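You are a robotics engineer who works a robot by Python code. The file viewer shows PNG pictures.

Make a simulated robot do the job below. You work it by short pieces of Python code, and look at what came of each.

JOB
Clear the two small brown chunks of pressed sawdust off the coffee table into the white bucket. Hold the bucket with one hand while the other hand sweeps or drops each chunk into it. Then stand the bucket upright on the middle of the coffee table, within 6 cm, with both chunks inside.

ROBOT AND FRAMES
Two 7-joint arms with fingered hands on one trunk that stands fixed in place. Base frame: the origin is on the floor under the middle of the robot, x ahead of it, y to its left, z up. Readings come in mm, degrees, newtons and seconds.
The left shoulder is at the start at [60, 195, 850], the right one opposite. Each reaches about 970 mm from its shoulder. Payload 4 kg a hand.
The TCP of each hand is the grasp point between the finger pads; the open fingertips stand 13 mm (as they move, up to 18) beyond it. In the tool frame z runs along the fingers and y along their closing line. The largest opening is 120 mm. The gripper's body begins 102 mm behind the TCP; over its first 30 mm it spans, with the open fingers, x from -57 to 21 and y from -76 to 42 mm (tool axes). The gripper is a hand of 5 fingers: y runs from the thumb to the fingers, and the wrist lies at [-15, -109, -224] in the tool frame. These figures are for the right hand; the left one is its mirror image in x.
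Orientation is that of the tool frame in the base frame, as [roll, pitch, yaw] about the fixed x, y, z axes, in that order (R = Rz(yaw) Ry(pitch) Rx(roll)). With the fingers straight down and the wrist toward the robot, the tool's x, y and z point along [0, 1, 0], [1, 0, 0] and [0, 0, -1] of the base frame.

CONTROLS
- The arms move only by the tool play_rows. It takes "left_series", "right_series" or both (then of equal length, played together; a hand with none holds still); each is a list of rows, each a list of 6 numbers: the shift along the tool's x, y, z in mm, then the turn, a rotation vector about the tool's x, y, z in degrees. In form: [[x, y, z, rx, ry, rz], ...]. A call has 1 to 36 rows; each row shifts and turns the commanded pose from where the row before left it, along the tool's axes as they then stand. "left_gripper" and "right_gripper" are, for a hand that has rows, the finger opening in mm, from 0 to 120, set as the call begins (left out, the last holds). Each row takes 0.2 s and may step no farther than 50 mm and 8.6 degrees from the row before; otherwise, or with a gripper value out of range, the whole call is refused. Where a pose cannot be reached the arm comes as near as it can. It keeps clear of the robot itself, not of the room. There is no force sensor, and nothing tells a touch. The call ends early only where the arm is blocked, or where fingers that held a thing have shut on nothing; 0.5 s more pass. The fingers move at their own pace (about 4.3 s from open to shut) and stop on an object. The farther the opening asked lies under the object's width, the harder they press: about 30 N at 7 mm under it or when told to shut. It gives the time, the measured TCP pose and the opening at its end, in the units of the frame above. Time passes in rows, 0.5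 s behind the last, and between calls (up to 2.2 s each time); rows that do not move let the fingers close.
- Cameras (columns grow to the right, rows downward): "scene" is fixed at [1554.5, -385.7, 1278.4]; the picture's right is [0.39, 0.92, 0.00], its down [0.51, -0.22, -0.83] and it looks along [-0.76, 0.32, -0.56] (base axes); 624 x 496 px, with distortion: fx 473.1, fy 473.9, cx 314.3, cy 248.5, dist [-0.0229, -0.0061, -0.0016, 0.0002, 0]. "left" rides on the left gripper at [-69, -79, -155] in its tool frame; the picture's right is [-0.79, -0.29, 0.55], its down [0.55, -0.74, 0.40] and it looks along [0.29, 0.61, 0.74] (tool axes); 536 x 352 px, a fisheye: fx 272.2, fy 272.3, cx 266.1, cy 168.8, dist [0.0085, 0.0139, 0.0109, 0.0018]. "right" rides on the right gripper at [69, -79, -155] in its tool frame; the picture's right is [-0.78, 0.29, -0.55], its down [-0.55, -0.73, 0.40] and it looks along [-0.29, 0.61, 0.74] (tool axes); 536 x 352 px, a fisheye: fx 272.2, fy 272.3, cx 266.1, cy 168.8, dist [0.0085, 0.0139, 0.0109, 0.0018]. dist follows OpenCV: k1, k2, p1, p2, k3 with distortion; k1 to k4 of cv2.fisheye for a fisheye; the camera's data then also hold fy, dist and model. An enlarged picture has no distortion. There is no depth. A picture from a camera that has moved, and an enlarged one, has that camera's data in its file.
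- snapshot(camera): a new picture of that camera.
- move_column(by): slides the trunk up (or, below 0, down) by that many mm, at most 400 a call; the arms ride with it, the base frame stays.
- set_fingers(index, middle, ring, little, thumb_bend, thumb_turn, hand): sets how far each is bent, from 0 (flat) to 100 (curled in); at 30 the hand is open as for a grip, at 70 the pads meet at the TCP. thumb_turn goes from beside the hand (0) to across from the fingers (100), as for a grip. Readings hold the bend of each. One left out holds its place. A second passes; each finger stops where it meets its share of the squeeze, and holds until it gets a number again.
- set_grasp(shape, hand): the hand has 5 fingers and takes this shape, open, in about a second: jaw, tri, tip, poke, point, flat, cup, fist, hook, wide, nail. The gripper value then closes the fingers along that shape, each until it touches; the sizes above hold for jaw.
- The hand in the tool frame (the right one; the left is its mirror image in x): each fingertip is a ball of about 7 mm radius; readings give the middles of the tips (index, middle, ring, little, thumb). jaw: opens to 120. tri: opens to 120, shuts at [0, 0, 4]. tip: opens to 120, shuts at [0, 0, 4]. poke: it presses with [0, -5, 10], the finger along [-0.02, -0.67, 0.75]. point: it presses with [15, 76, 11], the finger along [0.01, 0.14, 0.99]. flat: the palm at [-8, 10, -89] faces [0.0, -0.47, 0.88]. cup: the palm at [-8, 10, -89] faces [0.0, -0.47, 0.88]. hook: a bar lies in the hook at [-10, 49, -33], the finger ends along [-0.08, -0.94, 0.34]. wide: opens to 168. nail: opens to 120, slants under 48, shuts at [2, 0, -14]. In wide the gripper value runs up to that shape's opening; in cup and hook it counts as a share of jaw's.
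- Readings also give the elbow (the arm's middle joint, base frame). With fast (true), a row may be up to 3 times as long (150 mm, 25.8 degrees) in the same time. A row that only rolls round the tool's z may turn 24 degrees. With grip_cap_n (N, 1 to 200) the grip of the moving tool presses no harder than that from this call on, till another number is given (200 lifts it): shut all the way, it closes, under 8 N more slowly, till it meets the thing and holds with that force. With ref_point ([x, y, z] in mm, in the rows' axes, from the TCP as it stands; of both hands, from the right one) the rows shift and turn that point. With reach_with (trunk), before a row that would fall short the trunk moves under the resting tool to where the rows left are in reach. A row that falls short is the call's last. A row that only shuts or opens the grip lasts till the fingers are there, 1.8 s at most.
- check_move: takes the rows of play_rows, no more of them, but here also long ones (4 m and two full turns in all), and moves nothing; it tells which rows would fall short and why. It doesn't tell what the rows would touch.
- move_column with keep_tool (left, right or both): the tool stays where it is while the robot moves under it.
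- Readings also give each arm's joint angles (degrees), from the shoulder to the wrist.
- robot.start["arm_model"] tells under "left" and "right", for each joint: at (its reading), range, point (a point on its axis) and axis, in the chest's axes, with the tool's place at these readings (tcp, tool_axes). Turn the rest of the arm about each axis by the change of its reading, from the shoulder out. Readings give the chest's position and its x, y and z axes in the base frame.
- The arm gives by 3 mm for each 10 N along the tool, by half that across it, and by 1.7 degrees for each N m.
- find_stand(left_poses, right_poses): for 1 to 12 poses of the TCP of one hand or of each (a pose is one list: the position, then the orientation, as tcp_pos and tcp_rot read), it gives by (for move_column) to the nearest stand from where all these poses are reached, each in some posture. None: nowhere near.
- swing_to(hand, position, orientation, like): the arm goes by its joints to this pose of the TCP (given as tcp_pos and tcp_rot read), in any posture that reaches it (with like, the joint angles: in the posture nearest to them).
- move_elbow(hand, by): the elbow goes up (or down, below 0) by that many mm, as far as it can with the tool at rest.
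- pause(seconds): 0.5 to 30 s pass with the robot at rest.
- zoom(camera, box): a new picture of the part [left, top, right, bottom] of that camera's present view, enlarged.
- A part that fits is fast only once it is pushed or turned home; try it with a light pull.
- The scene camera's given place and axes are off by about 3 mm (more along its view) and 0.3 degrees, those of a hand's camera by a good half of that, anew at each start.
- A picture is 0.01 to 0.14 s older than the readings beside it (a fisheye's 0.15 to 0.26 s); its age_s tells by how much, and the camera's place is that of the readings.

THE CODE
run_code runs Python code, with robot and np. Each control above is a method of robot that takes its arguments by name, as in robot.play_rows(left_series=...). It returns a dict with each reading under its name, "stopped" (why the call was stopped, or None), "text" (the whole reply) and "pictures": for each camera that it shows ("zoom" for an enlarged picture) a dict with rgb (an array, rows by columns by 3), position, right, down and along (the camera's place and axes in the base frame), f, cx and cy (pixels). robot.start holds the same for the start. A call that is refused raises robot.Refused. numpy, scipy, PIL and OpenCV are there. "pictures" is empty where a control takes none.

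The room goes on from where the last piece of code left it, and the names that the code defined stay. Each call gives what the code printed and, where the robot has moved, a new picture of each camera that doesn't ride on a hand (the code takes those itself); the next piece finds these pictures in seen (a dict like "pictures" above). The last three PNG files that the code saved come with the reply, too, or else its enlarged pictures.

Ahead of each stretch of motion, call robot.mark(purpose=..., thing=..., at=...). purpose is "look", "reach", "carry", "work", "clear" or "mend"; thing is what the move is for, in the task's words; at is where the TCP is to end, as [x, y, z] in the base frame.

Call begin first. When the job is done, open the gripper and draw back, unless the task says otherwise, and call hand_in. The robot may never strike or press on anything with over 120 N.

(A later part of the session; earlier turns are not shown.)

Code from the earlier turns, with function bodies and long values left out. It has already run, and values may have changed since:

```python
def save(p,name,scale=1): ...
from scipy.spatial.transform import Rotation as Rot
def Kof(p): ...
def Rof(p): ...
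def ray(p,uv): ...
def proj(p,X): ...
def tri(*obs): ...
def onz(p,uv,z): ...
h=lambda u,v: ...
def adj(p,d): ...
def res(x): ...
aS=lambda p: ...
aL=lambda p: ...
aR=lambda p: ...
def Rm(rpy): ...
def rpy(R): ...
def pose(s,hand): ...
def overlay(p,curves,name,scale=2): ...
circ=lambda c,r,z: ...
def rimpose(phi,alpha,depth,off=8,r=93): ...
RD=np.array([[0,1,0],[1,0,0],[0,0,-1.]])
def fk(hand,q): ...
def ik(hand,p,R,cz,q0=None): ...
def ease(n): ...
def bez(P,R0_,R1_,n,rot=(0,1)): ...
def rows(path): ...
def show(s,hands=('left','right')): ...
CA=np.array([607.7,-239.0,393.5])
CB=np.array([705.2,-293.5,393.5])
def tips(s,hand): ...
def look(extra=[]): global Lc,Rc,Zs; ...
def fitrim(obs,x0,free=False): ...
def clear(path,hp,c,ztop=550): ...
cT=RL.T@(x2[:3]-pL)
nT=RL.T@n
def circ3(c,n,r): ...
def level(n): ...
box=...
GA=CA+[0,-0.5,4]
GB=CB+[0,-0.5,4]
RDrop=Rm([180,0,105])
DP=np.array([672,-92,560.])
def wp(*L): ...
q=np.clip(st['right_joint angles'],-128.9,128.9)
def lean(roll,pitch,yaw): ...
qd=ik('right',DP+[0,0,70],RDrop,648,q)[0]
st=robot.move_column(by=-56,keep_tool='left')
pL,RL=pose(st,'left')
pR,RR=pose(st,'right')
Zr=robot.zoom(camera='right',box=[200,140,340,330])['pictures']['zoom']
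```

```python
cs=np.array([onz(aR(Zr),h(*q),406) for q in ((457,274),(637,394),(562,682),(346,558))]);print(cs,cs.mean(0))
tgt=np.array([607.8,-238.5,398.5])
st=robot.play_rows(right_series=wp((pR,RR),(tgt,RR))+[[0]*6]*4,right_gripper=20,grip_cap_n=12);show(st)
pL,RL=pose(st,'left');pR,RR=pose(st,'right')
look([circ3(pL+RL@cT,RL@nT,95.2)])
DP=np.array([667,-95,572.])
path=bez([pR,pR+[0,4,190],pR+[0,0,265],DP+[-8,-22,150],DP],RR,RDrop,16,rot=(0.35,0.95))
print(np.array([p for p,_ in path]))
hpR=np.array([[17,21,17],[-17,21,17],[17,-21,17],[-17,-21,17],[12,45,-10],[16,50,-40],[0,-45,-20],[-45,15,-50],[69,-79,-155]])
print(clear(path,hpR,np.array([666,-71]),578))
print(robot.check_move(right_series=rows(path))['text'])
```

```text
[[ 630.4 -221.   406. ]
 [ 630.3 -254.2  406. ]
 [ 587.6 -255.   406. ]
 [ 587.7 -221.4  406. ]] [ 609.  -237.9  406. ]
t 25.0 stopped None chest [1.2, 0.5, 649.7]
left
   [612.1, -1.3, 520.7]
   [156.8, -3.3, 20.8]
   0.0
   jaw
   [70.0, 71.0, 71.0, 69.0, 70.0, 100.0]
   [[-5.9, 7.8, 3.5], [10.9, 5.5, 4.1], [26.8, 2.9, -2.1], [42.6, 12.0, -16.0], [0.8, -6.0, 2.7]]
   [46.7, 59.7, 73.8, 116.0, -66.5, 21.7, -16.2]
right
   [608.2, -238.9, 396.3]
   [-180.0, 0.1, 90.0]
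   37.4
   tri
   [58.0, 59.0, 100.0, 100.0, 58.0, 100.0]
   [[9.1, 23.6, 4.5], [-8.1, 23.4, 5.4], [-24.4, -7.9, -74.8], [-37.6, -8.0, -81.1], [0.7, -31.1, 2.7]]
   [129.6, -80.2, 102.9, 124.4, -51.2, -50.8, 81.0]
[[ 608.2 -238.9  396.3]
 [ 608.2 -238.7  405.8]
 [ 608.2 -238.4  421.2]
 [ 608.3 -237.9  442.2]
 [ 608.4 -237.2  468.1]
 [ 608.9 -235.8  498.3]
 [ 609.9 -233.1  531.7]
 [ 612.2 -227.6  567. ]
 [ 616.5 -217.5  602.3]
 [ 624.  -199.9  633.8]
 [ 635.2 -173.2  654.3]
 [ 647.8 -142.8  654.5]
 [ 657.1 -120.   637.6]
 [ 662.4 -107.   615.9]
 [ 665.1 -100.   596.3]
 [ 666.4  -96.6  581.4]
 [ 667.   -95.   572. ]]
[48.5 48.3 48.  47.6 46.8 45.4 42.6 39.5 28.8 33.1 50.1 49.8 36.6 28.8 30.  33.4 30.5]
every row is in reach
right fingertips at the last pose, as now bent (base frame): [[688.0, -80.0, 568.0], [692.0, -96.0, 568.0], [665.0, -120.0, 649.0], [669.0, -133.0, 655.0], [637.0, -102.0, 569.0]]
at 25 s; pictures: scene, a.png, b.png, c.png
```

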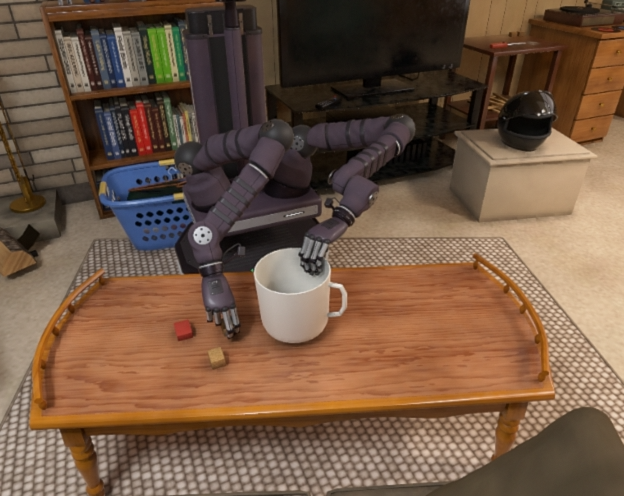

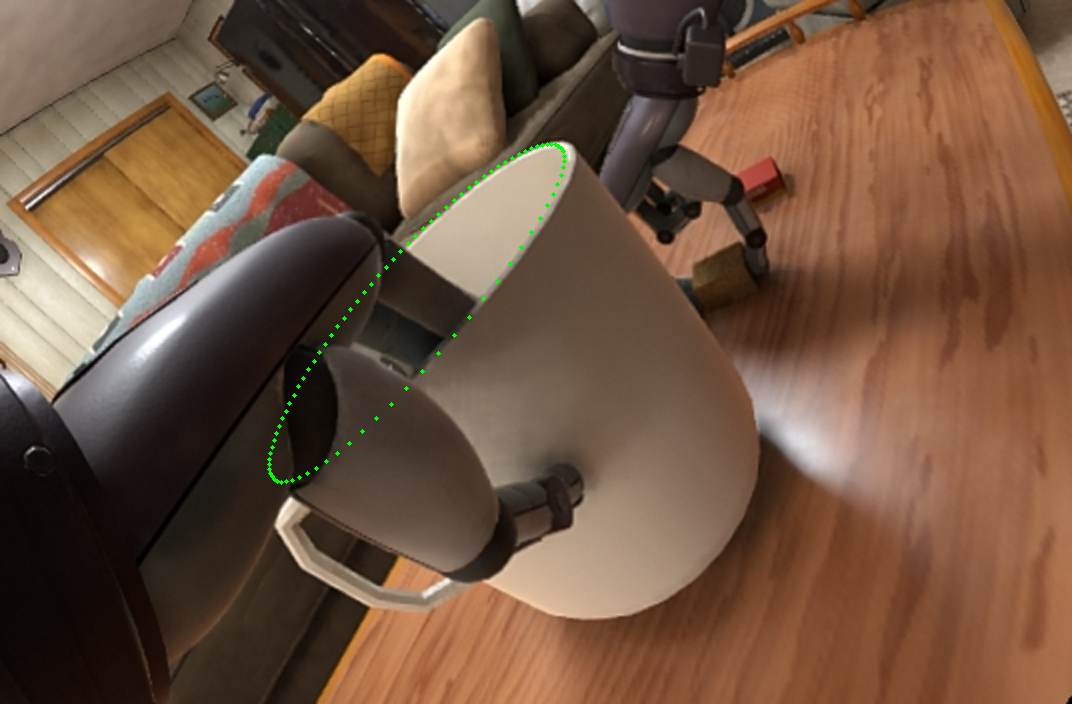

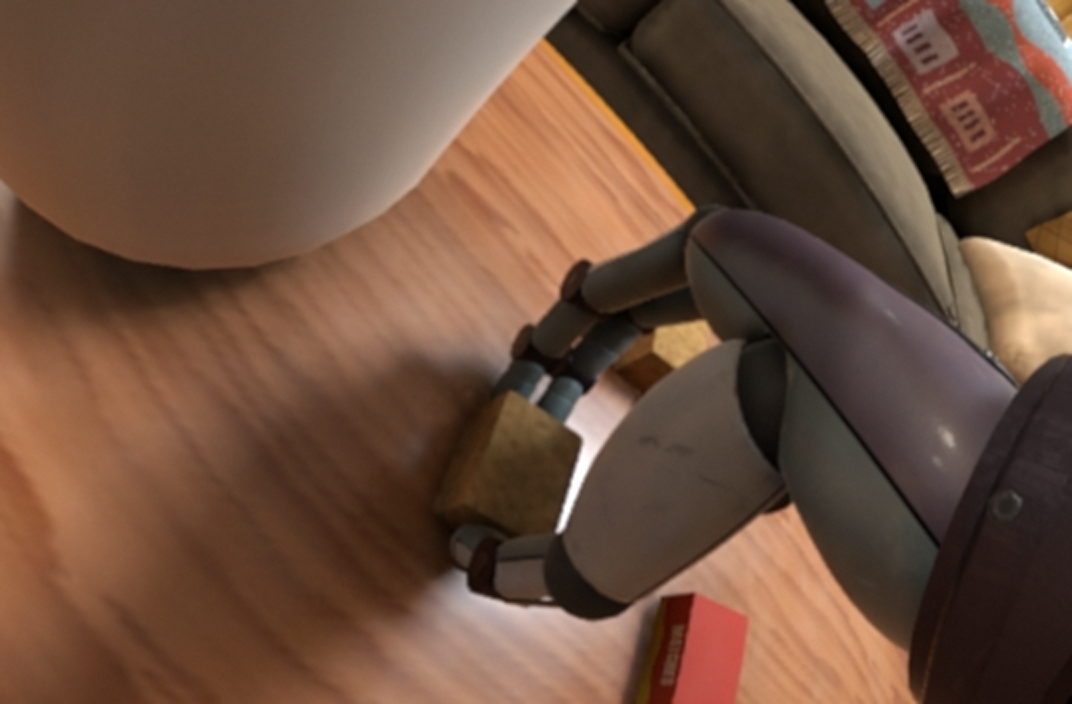

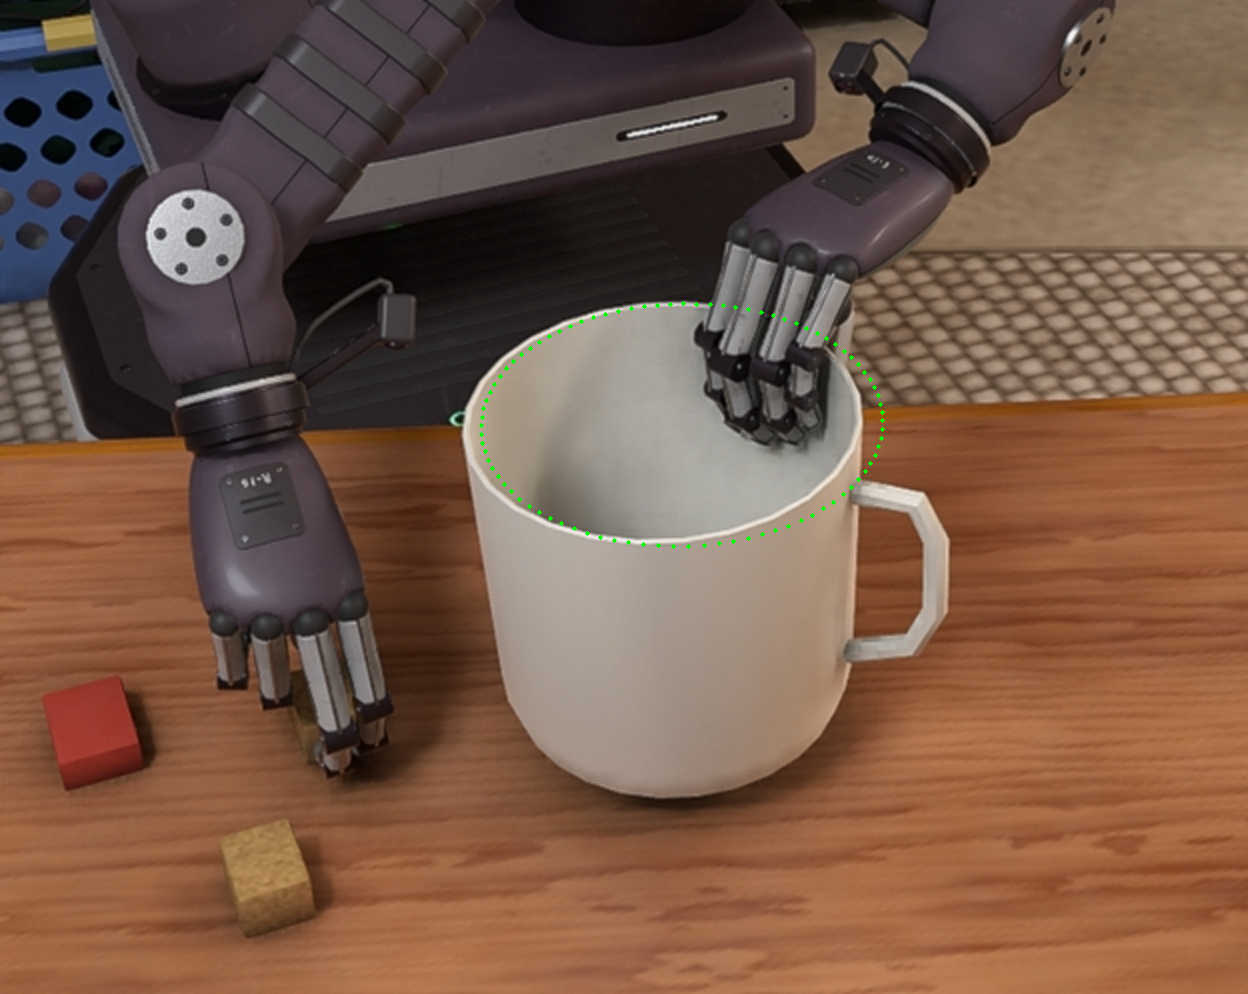

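```python
DP=np.array([664,-92,550.])
path=bez([pR,pR+[0,2,190],pR+[0,-4,272],DP+[-6,-18,185],DP],RR,RDrop,17,rot=(0.35,0.9))
print(clear(path,hpR,np.array([662,-76]),578))
robot.mark(purpose='carry',thing='nearer brown chunk of pressed sawdust',at=[float(v) for v in DP])
st=robot.play_rows(right_series=rows(path));show(st)
look([])
```

```text
[43.4 43.3 43.1 42.9 42.5 41.6 39.4 36.9 27.  30.5 50.  53.6 40.4 32.4 35.  33.9 32.8 28.2]
t 29.0 stopped None chest [1.2, 0.6, 649.3]
left
   [612.1, -1.2, 520.6]
   [156.8, -3.3, 20.8]
   0.0
   jaw
   [70.0, 71.0, 72.0, 70.0, 70.0, 100.0]
   [[-4.0, 7.7, 4.3], [11.0, 3.9, 4.0], [26.9, 2.3, -3.2], [43.3, 9.5, -15.8], [0.1, -6.1, 2.7]]
   [46.7, 59.7, 73.9, 116.0, -66.5, 21.8, -16.2]
right
   [662.8, -90.7, 551.2]
   [-180.0, -0.1, 104.9]
   37.2
   tri
   [59.0, 59.0, 100.0, 100.0, 58.0, 100.0]
   [[9.1, 23.6, 4.5], [-8.1, 23.4, 5.4], [-24.5, -5.9, -79.0], [-38.3, -6.9, -82.6], [0.7, -31.1, 2.7]]
   [116.9, -63.3, 97.9, 110.4, -88.0, -44.3, 103.2]
at 29 s; pictures: scene, a.png, b.png, c.png
```

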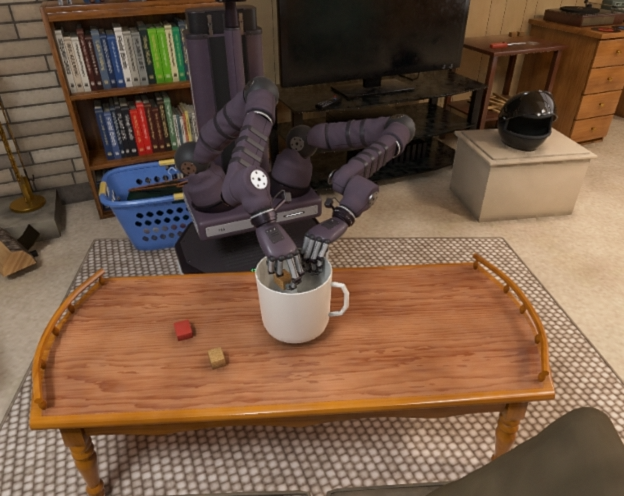

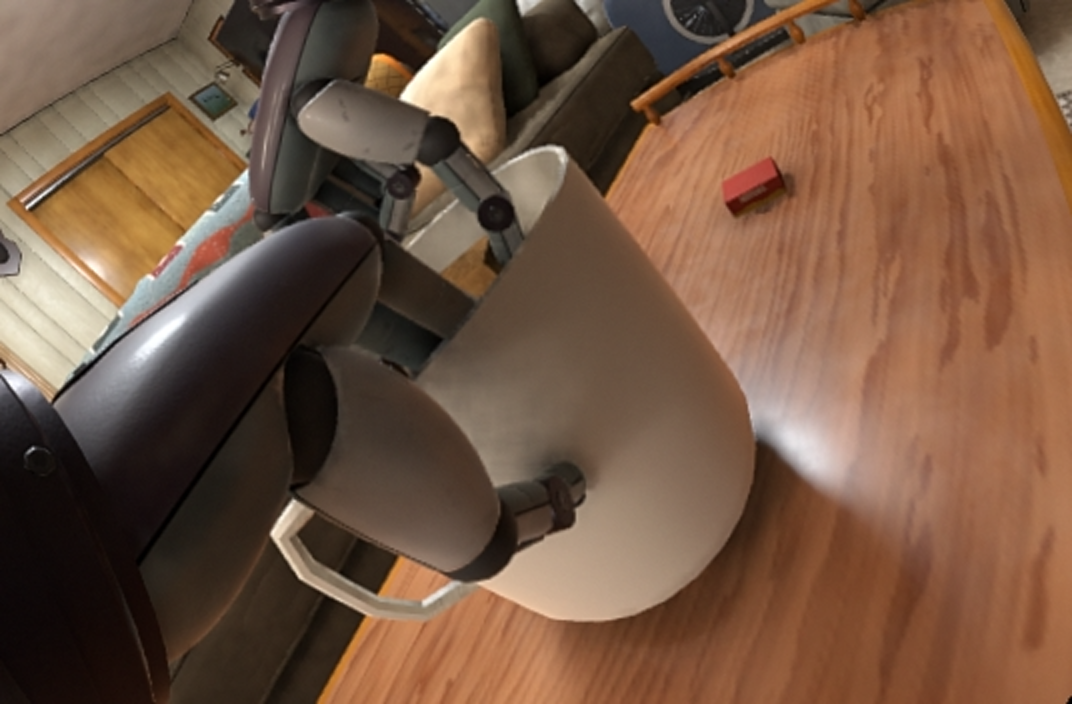

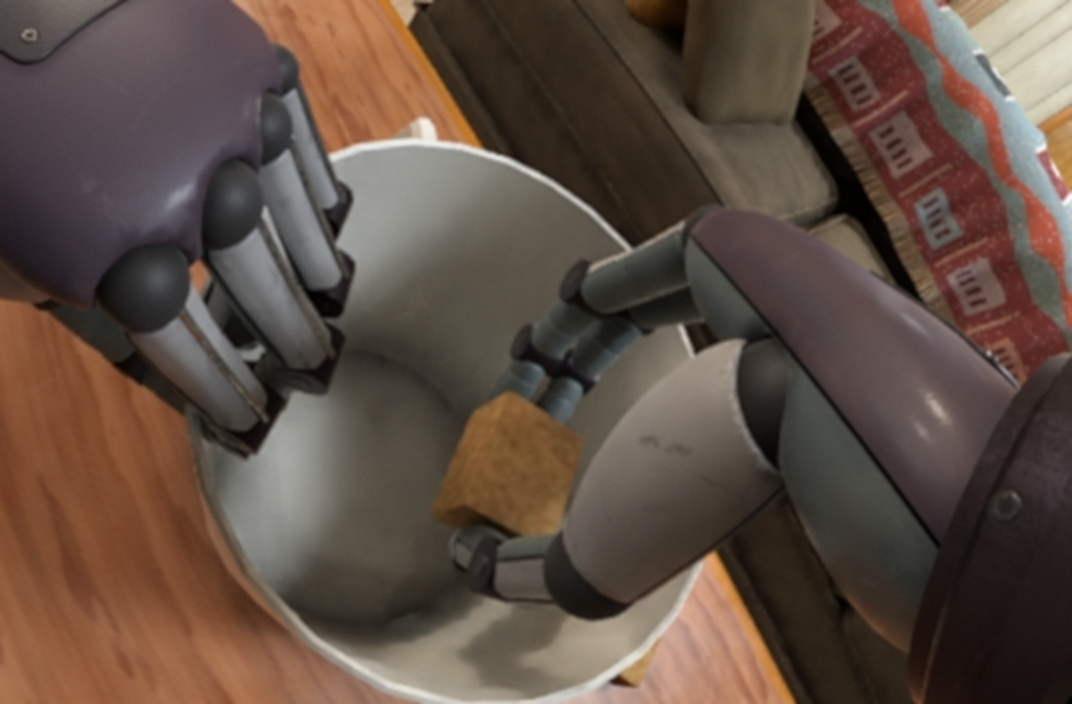

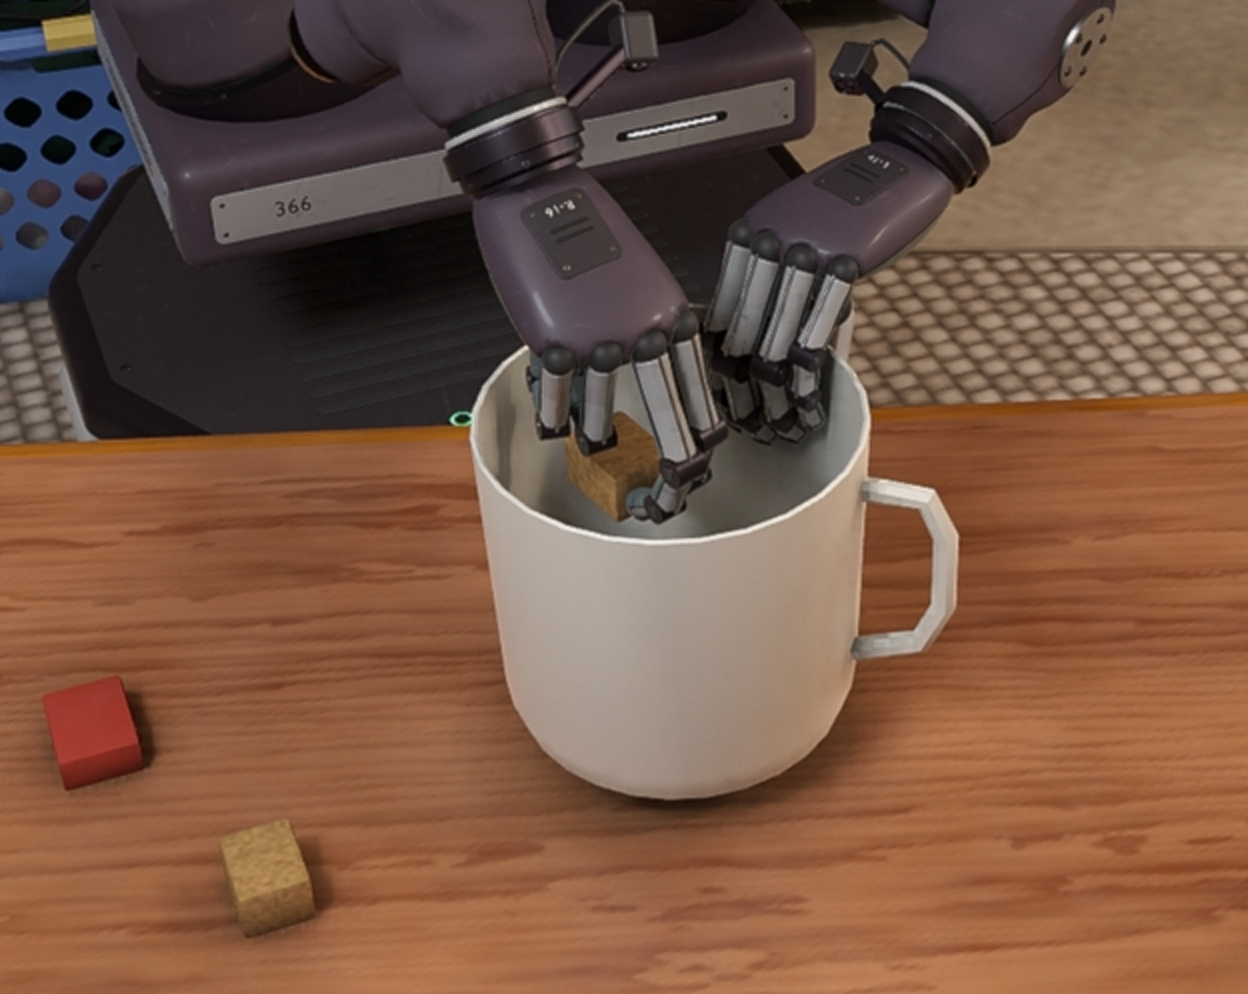

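```python
pR,RR=pose(st,'right');q=np.array(st['right_joint angles']);cz=649.5
def seg(P,a,b):
    t=np.clip((P-a)@(b-a)/((b-a)@(b-a)),0,1);return np.linalg.norm(P-a-np.outer(t,b-a),axis=1)
for S in ([640,-110,660],[560,-150,690],[500,-200,690],[480,-240,690]):
    S=np.array(S,float);qs,e,_=ik('right',S,RDrop,cz,q);print('S',S,qs,round(e,1))
    for E in ([690,-298,580],[600,-310,600],[520,-320,620]):
        E=np.array(E,float)
        for q0 in ([20,20,15,115,-60,15,40],[60,30,55,115,-80,35,50]):
            qe,e,el=ik('right',E,RD,cz,np.array(q0,float))
            P=np.array([fk('right',qs+(qe-qs)*t)[0]+[0,0,cz] for t in np.linspace(0,1,21)])
            Ltot=np.linalg.norm(np.diff(P,axis=0),axis=1).sum()+np.linalg.norm(S-[663,-91,640])+np.linalg.norm(E-GB)
            print('    E',E,qe,'dev',round(seg(P,S,E).max()),'len',round(Ltot),'zmax',round(P[:,2].max()))
```

```text
S [ 640. -110.  660.] [ 110.9  -54.9   86.1  105.6 -107.2  -51.4  115.7] 0.0
    E [ 690. -298.  580.] [ 17.9  24.7  20.6  98.9 -54.8  28.6  34. ] dev 382 len 1127 zmax 996
    E [ 690. -298.  580.] [ 45.8  34.5  57.7 100.8 -78.5  42.4  45.3] dev 312 len 965 zmax 926
    E [ 600. -310.  600.] [ 20.4   9.5  19.8 115.2 -48.8  24.   31. ] dev 327 len 1041 zmax 953
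    E [ 600. -310.  600.] [ 62.   17.1  66.  117.  -67.9  32.4  43.5] dev 224 len 819 zmax 846
    E [ 520. -320.  620.] [ 16.2  -4.   13.7 125.4 -36.   23.6  19.9] dev 313 len 1084 zmax 948
    E [ 520. -320.  620.] [ 48.4  -4.8  45.  124.4 -29.6  22.8  14.7] dev 254 len 963 zmax 883
S [ 560. -150.  690.] [  98.   -51.3   71.4  117.9 -111.8  -54.6  110.5] 0.0
    E [ 690. -298.  580.] [ 17.9  24.7  20.6  98.9 -54.8  28.6  34. ] dev 298 len 1045 zmax 932
    E [ 690. -298.  580.] [ 45.8  34.5  57.7 100.8 -78.5  42.4  45.3] dev 234 len 895 zmax 864
    E [ 600. -310.  600.] [ 20.4   9.5  19.8 115.2 -48.8  24.   31. ] dev 254 len 975 zmax 898
    E [ 600. -310.  600.] [ 62.   17.1  66.  117.  -67.9  32.4  43.5] dev 166 len 782 zmax 800
    E [ 520. -320.  620.] [ 16.2  -4.   13.7 125.4 -36.   23.6  19.9] dev 248 len 1024 zmax 899
    E [ 520. -320.  620.] [ 48.4  -4.8  45.  124.4 -29.6  22.8  14.7] dev 205 len 934 zmax 847
S [ 500. -200.  690.] [  92.1  -50.8   59.3  127.2 -113.5  -57.9  101.9] 0.0
    E [ 690. -298.  580.] [ 17.9  24.7  20.6  98.9 -54.8  28.6  34. ] dev 256 len 1020 zmax 882
    E [ 690. -298.  580.] [ 45.8  34.5  57.7 100.8 -78.5  42.4  45.3] dev 192 len 879 zmax 813
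    E [ 600. -310.  600.] [ 20.4   9.5  19.8 115.2 -48.8  24.   31. ] dev 217 len 956 zmax 854
    E [ 600. -310.  600.] [ 62.   17.1  66.  117.  -67.9  32.4  43.5] dev 135 len 781 zmax 761
    E [ 520. -320.  620.] [ 16.2  -4.   13.7 125.4 -36.   23.6  19.9] dev 214 len 1003 zmax 859
    E [ 520. -320.  620.] [ 48.4  -4.8  45.  124.4 -29.6  22.8  14.7] dev 182 len 933 zmax 814
S [ 480. -240.  690.] [  93.2  -49.2   54.2  128.9 -115.   -60.2   96.4] 0.0
    E [ 690. -298.  580.] [ 17.9  24.7  20.6  98.9 -54.8  28.6  34. ] dev 240 len 1024 zmax 861
    E [ 690. -298.  580.] [ 45.8  34.5  57.7 100.8 -78.5  42.4  45.3] dev 178 len 889 zmax 792
    E [ 600. -310.  600.] [ 20.4   9.5  19.8 115.2 -48.8  24.   31. ] dev 204 len 960 zmax 837
    E [ 600. -310.  600.] [ 62.   17.1  66.  117.  -67.9  32.4  43.5] dev 125 len 795 zmax 746
    E [ 520. -320.  620.] [ 16.2  -4.   13.7 125.4 -36.   23.6  19.9] dev 201 len 1005 zmax 843
    E [ 520. -320.  620.] [ 48.4  -4.8  45.  124.4 -29.6  22.8  14.7] dev 175 len 943 zmax 802
at 29 s; pictures: none, as the robot has not moved
```

```python
S=np.array([555,-175,665.]);RS=Rm([180,0,100])
path=bez([pR,pR+[0,0,95],pR+[-15,-12,125],S],RR,RS,10,rot=(0.3,1))
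hpO=np.array([[9,42,10],[-9,42,10],[0,-43,10],[12,55,-10],[16,60,-40],[0,-52,-20],[-45,15,-50]])
print(clear(path,hpO,np.array([664,-72]),578))
ck=robot.check_move(right_series=rows(path))['text'];print(ck)
if ck.startswith('every row'):
    robot.mark(purpose='clear',thing='nearer brown chunk of pressed sawdust',at=[float(v) for v in S])
    st=robot.play_rows(right_series=[[0]*6]*3+rows(path),right_gripper=66);show(st)
    look([])
    qs=np.array(st['right_joint angles']);S=np.array(st['right_tcp_pos'])
    for E in ([630,-305,570],[660,-300,540],[690,-297,500]):
        E=np.array(E,float)
        for q0 in ([60,30,55,115,-80,35,50],[70,40,65,115,-90,35,55]):
            qe,e,el=ik('right',E,RD,cz,np.array(q0,float))
            P=np.array([fk('right',qs+(qe-qs)*t)[0]+[0,0,cz] for t in np.linspace(0,1,21)])
            print(E,qe,el,'dev',round(seg(P,S,E).max()),'zmax',round(P[:,2].max()),'ymax',P[:,1].max())
```

```text
[22.9 22.9 27.8 30.6 41.  55.5 67.7 70.8 69.  68.3 69. ]
every row is in reach
right fingertips at the last pose, as now bent (base frame): [[577.0, -163.0, 659.0], [580.0, -180.0, 660.0], [554.0, -201.0, 743.0], [555.0, -214.0, 748.0], [525.0, -180.0, 661.0]]
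t 32.8 stopped None chest [0.9, 0.5, 649.3]
left
   [612.6, -1.8, 521.0]
   [156.5, -3.5, 20.9]
   0.0
   jaw
   [70.0, 71.0, 72.0, 71.0, 70.0, 100.0]
   [[-3.3, 8.6, 4.1], [10.1, 3.7, 4.6], [27.0, 0.1, -3.2], [42.5, 5.6, -15.8], [-0.6, -4.9, 2.8]]
   [46.6, 59.5, 73.6, 116.2, -66.9, 21.2, -16.1]
right
   [556.4, -176.7, 663.5]
   [179.9, 0.1, 100.1]
   67.3
   tri
   [47.0, 48.0, 95.0, 96.0, 47.0, 100.0]
   [[9.2, 41.0, 5.4], [-9.0, 41.3, 4.8], [-24.3, -10.2, -65.7], [-37.4, -10.8, -72.6], [-0.5, -41.0, 3.6]]
   [99.3, -53.4, 71.1, 123.4, -106.6, -51.7, 107.2]
[ 630. -305.  570.] [ 55.2  25.   60.  114.1 -78.5  34.3  49.9] [ 180.3 -411.6  897.2] dev 169 zmax 782 ymax -176.72877596379547
[ 630. -305.  570.] [ 62.   31.5  70.4 114.3 -84.6  41.2  51.6] [ 181.7 -441.   867.8] dev 153 zmax 762 ymax -176.72877596379547
[ 660. -300.  540.] [ 50.   32.1  55.3 110.1 -85.8  35.7  53.5] [ 214.7 -421.6  867.7] dev 188 zmax 792 ymax -176.72877596379547
[ 660. -300.  540.] [ 55.8  37.8  64.6 110.1 -90.7  42.2  53.8] [ 215.7 -446.   839. ] dev 176 zmax 777 ymax -176.72877596379547
[ 690. -297.  500.] [ 45.8  39.6  50.7 105.3 -92.7  35.9  56.4] [ 249.1 -426.6  833.3] dev 207 zmax 802 ymax -176.72877596379547
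[ 690. -297.  500.] [ 50.9  44.7  59.3 105.2 -96.8  42.1  55.6] [ 248.8 -446.9  805.4] dev 200 zmax 790 ymax -176.72877596379547
at 33 s; pictures: scene, a.png, b.png, c.png
```

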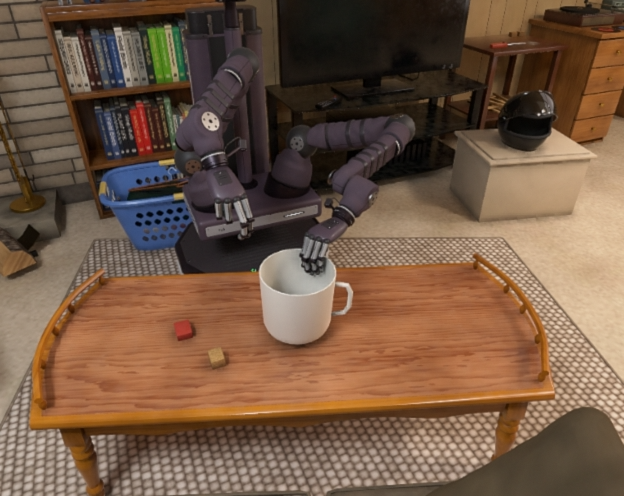

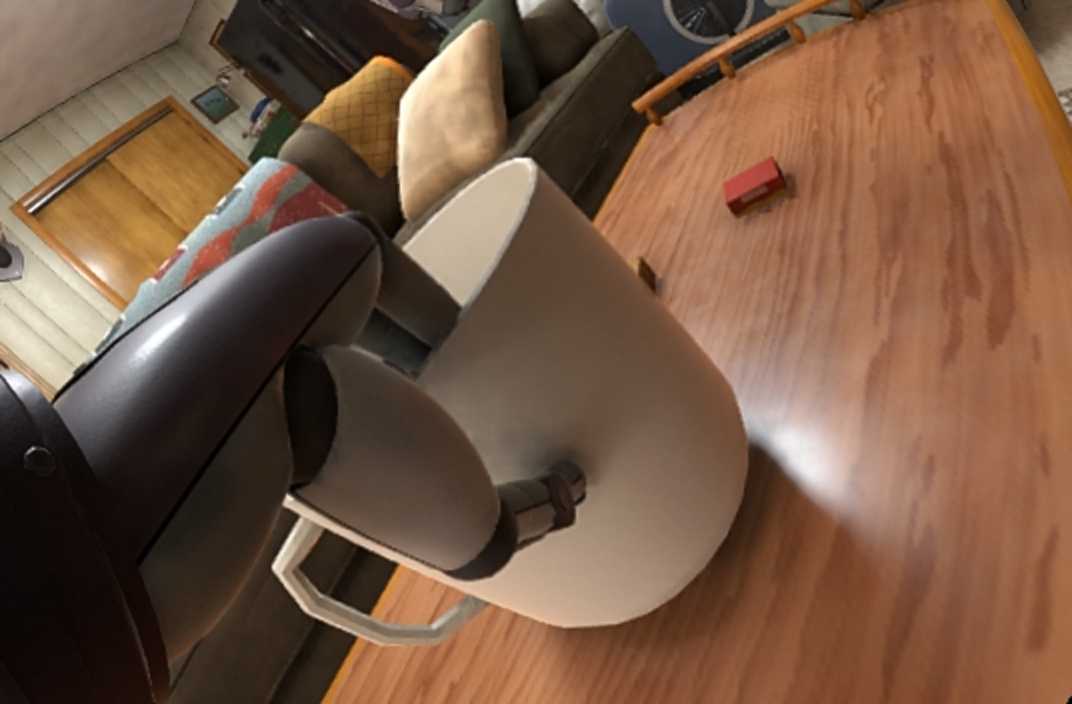

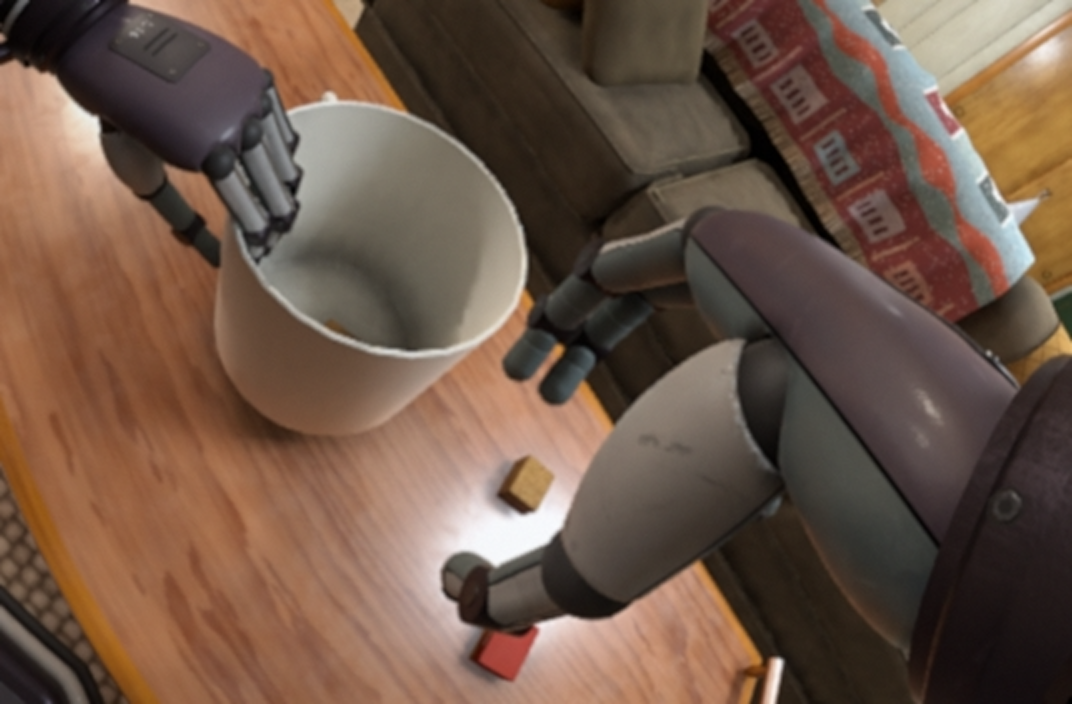

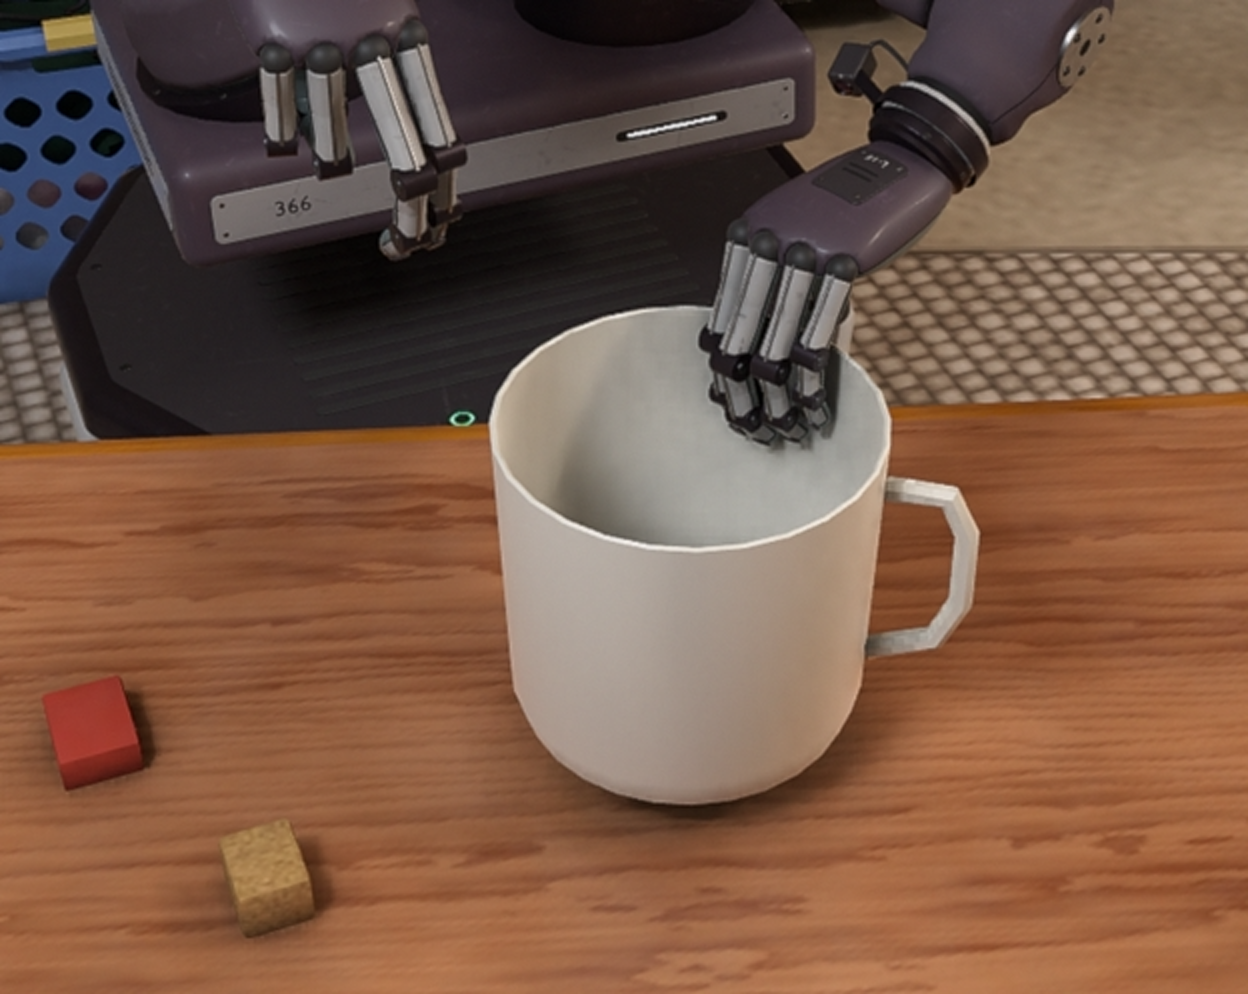

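```python
robot.mark(purpose='reach',thing='farther brown chunk of pressed sawdust',at=[float(v) for v in GB])
try:
    st=robot.swing_to(hand='right',position=[660,-300,540],orientation=[180,0,90],like=[55.8,37.8,64.6,110.1,-90.7,42.2,53.8]);show(st)
    look([box(CB)])
    pR,RR=pose(st,'right')
    GB=np.array([706.,-293.3,398.5])
    path=bez([pR,GB+[-6,0,95],GB+[0,0,50],GB],RR,RD,9)
    print(robot.check_move(right_series=rows(path))['text'])
except robot.Refused as ex: print('refused',ex)
```

```text
t 38.0 stopped None chest [1.1, 0.3, 649.7]
left
   [611.6, -1.7, 519.5]
   [156.5, -3.7, 20.9]
   0.0
   jaw
   [69.0, 71.0, 72.0, 71.0, 70.0, 100.0]
   [[-6.8, 9.3, 4.6], [11.2, 3.1, 4.4], [26.1, -0.6, -1.8], [45.4, 5.6, -16.1], [-0.6, -4.9, 2.8]]
   [46.7, 59.5, 73.5, 116.3, -66.9, 21.1, -16.1]
right
   [659.7, -299.3, 540.9]
   [179.9, -0.2, 90.2]
   67.3
   tri
   [47.0, 48.0, 95.0, 96.0, 47.0, 100.0]
   [[9.2, 41.0, 5.4], [-9.0, 41.3, 4.8], [-24.3, -10.2, -65.7], [-37.4, -10.8, -72.6], [-0.5, -41.0, 3.6]]
   [55.7, 37.0, 63.6, 110.8, -90.9, 40.7, 54.5]
every row is in reach
right fingertips at the last pose, as now bent (base frame): [[747.0, -286.0, 392.0], [747.0, -304.0, 393.0], [696.0, -318.0, 464.0], [695.0, -331.0, 471.0], [665.0, -295.0, 394.0]]
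at 38 s; pictures: scene, a.png, b.png, c.png
```

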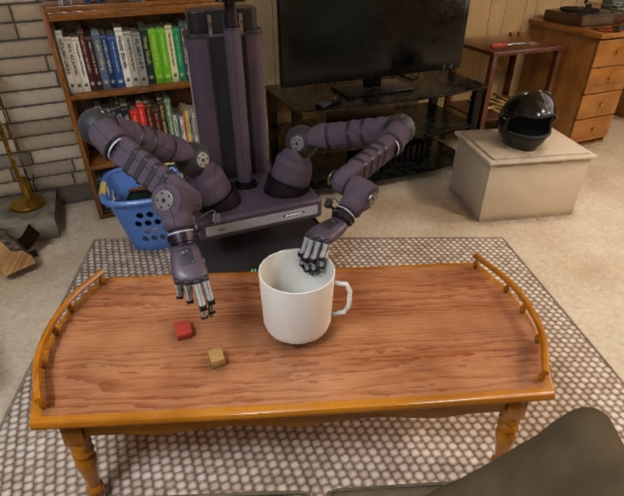

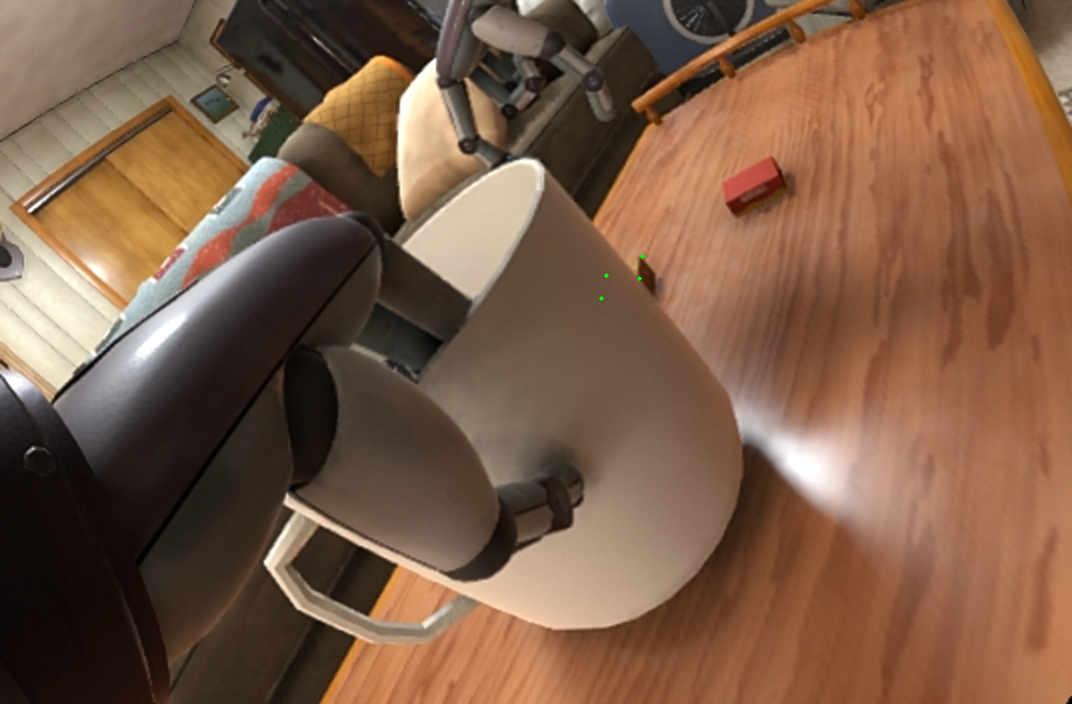

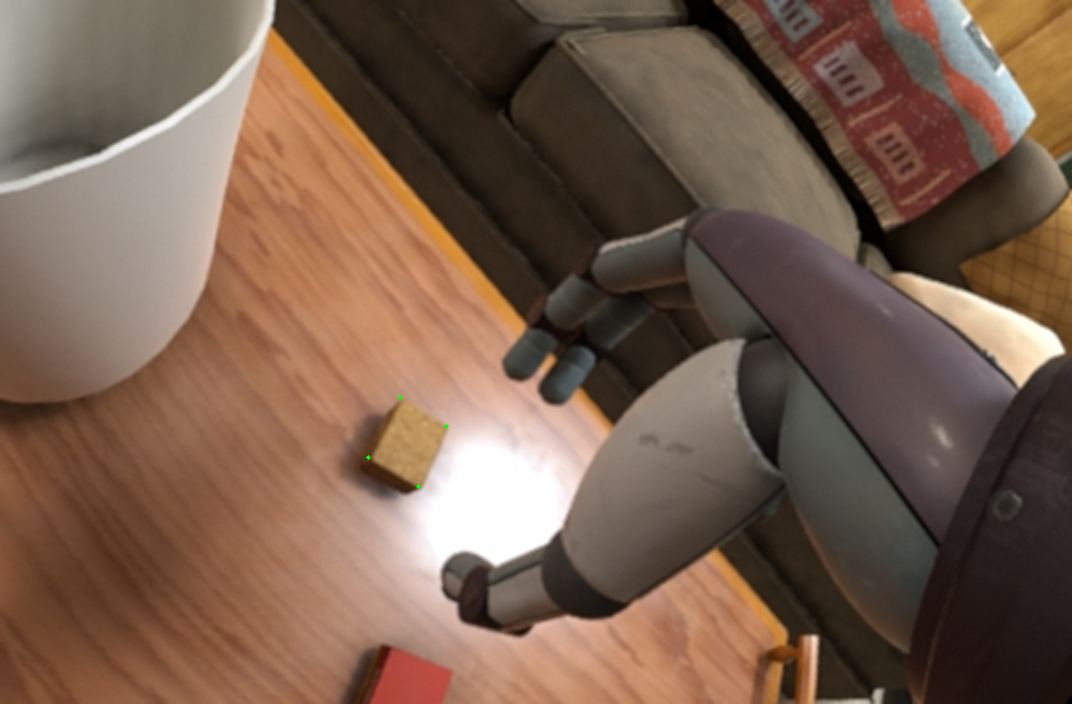

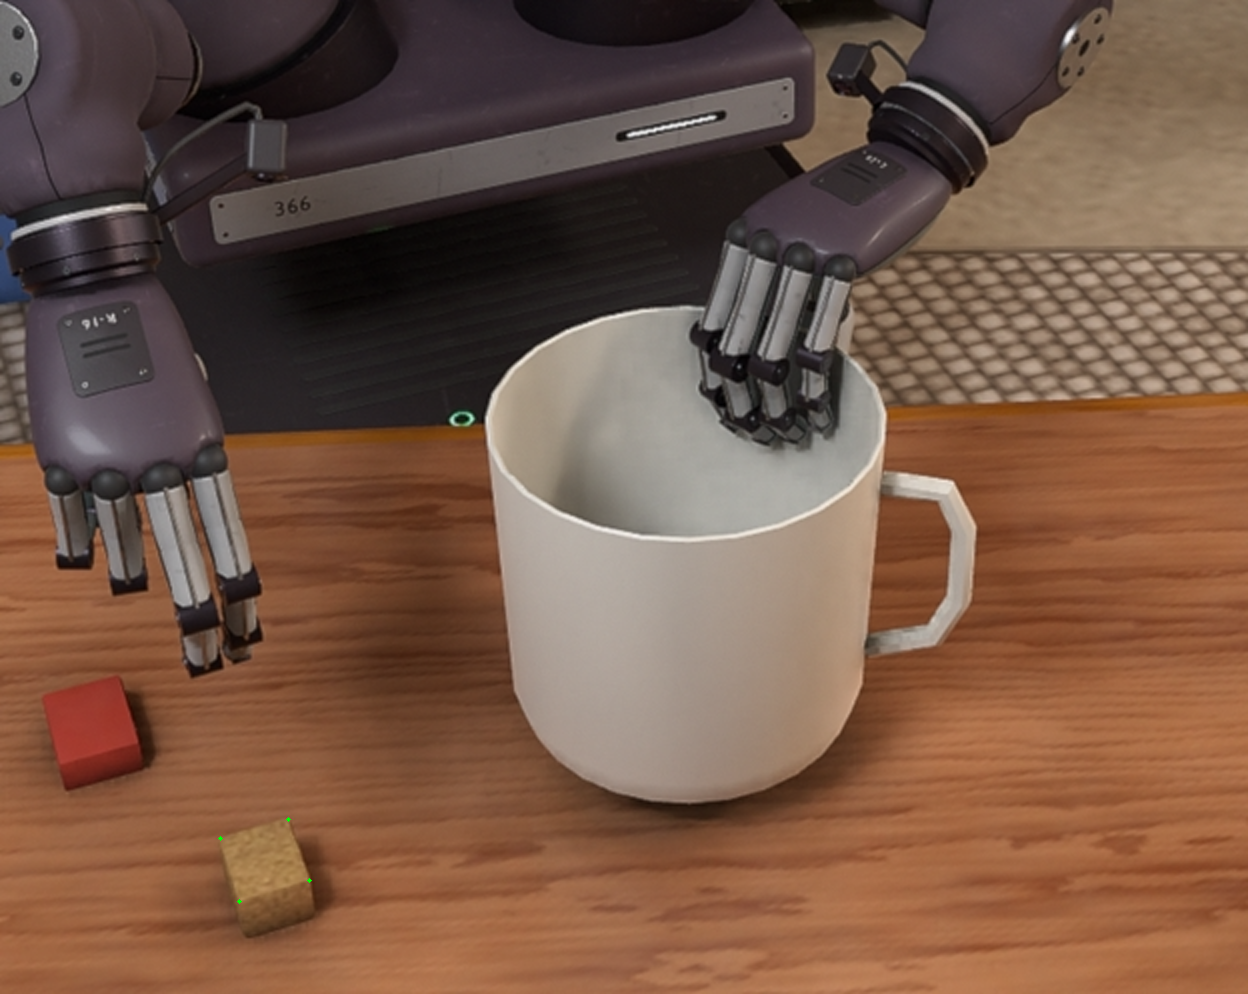

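```python
st=robot.play_rows(right_series=rows(path));show(st,['right'])
look([box(CB)])
```

```text
t 40.5 stopped None chest [1.3, 0.3, 649.2]
right
   [706.2, -295.8, 398.9]
   [-179.7, -0.2, 89.5]
   67.3
   tri
   [47.0, 48.0, 95.0, 96.0, 47.0, 100.0]
   [[9.2, 41.0, 5.4], [-9.0, 41.3, 4.8], [-24.3, -10.2, -65.7], [-37.4, -10.8, -72.6], [-0.5, -41.0, 3.6]]
   [48.6, 55.0, 49.9, 102.4, -113.0, 37.6, 65.3]
at 40 s; pictures: scene, a.png, b.png, c.png
```

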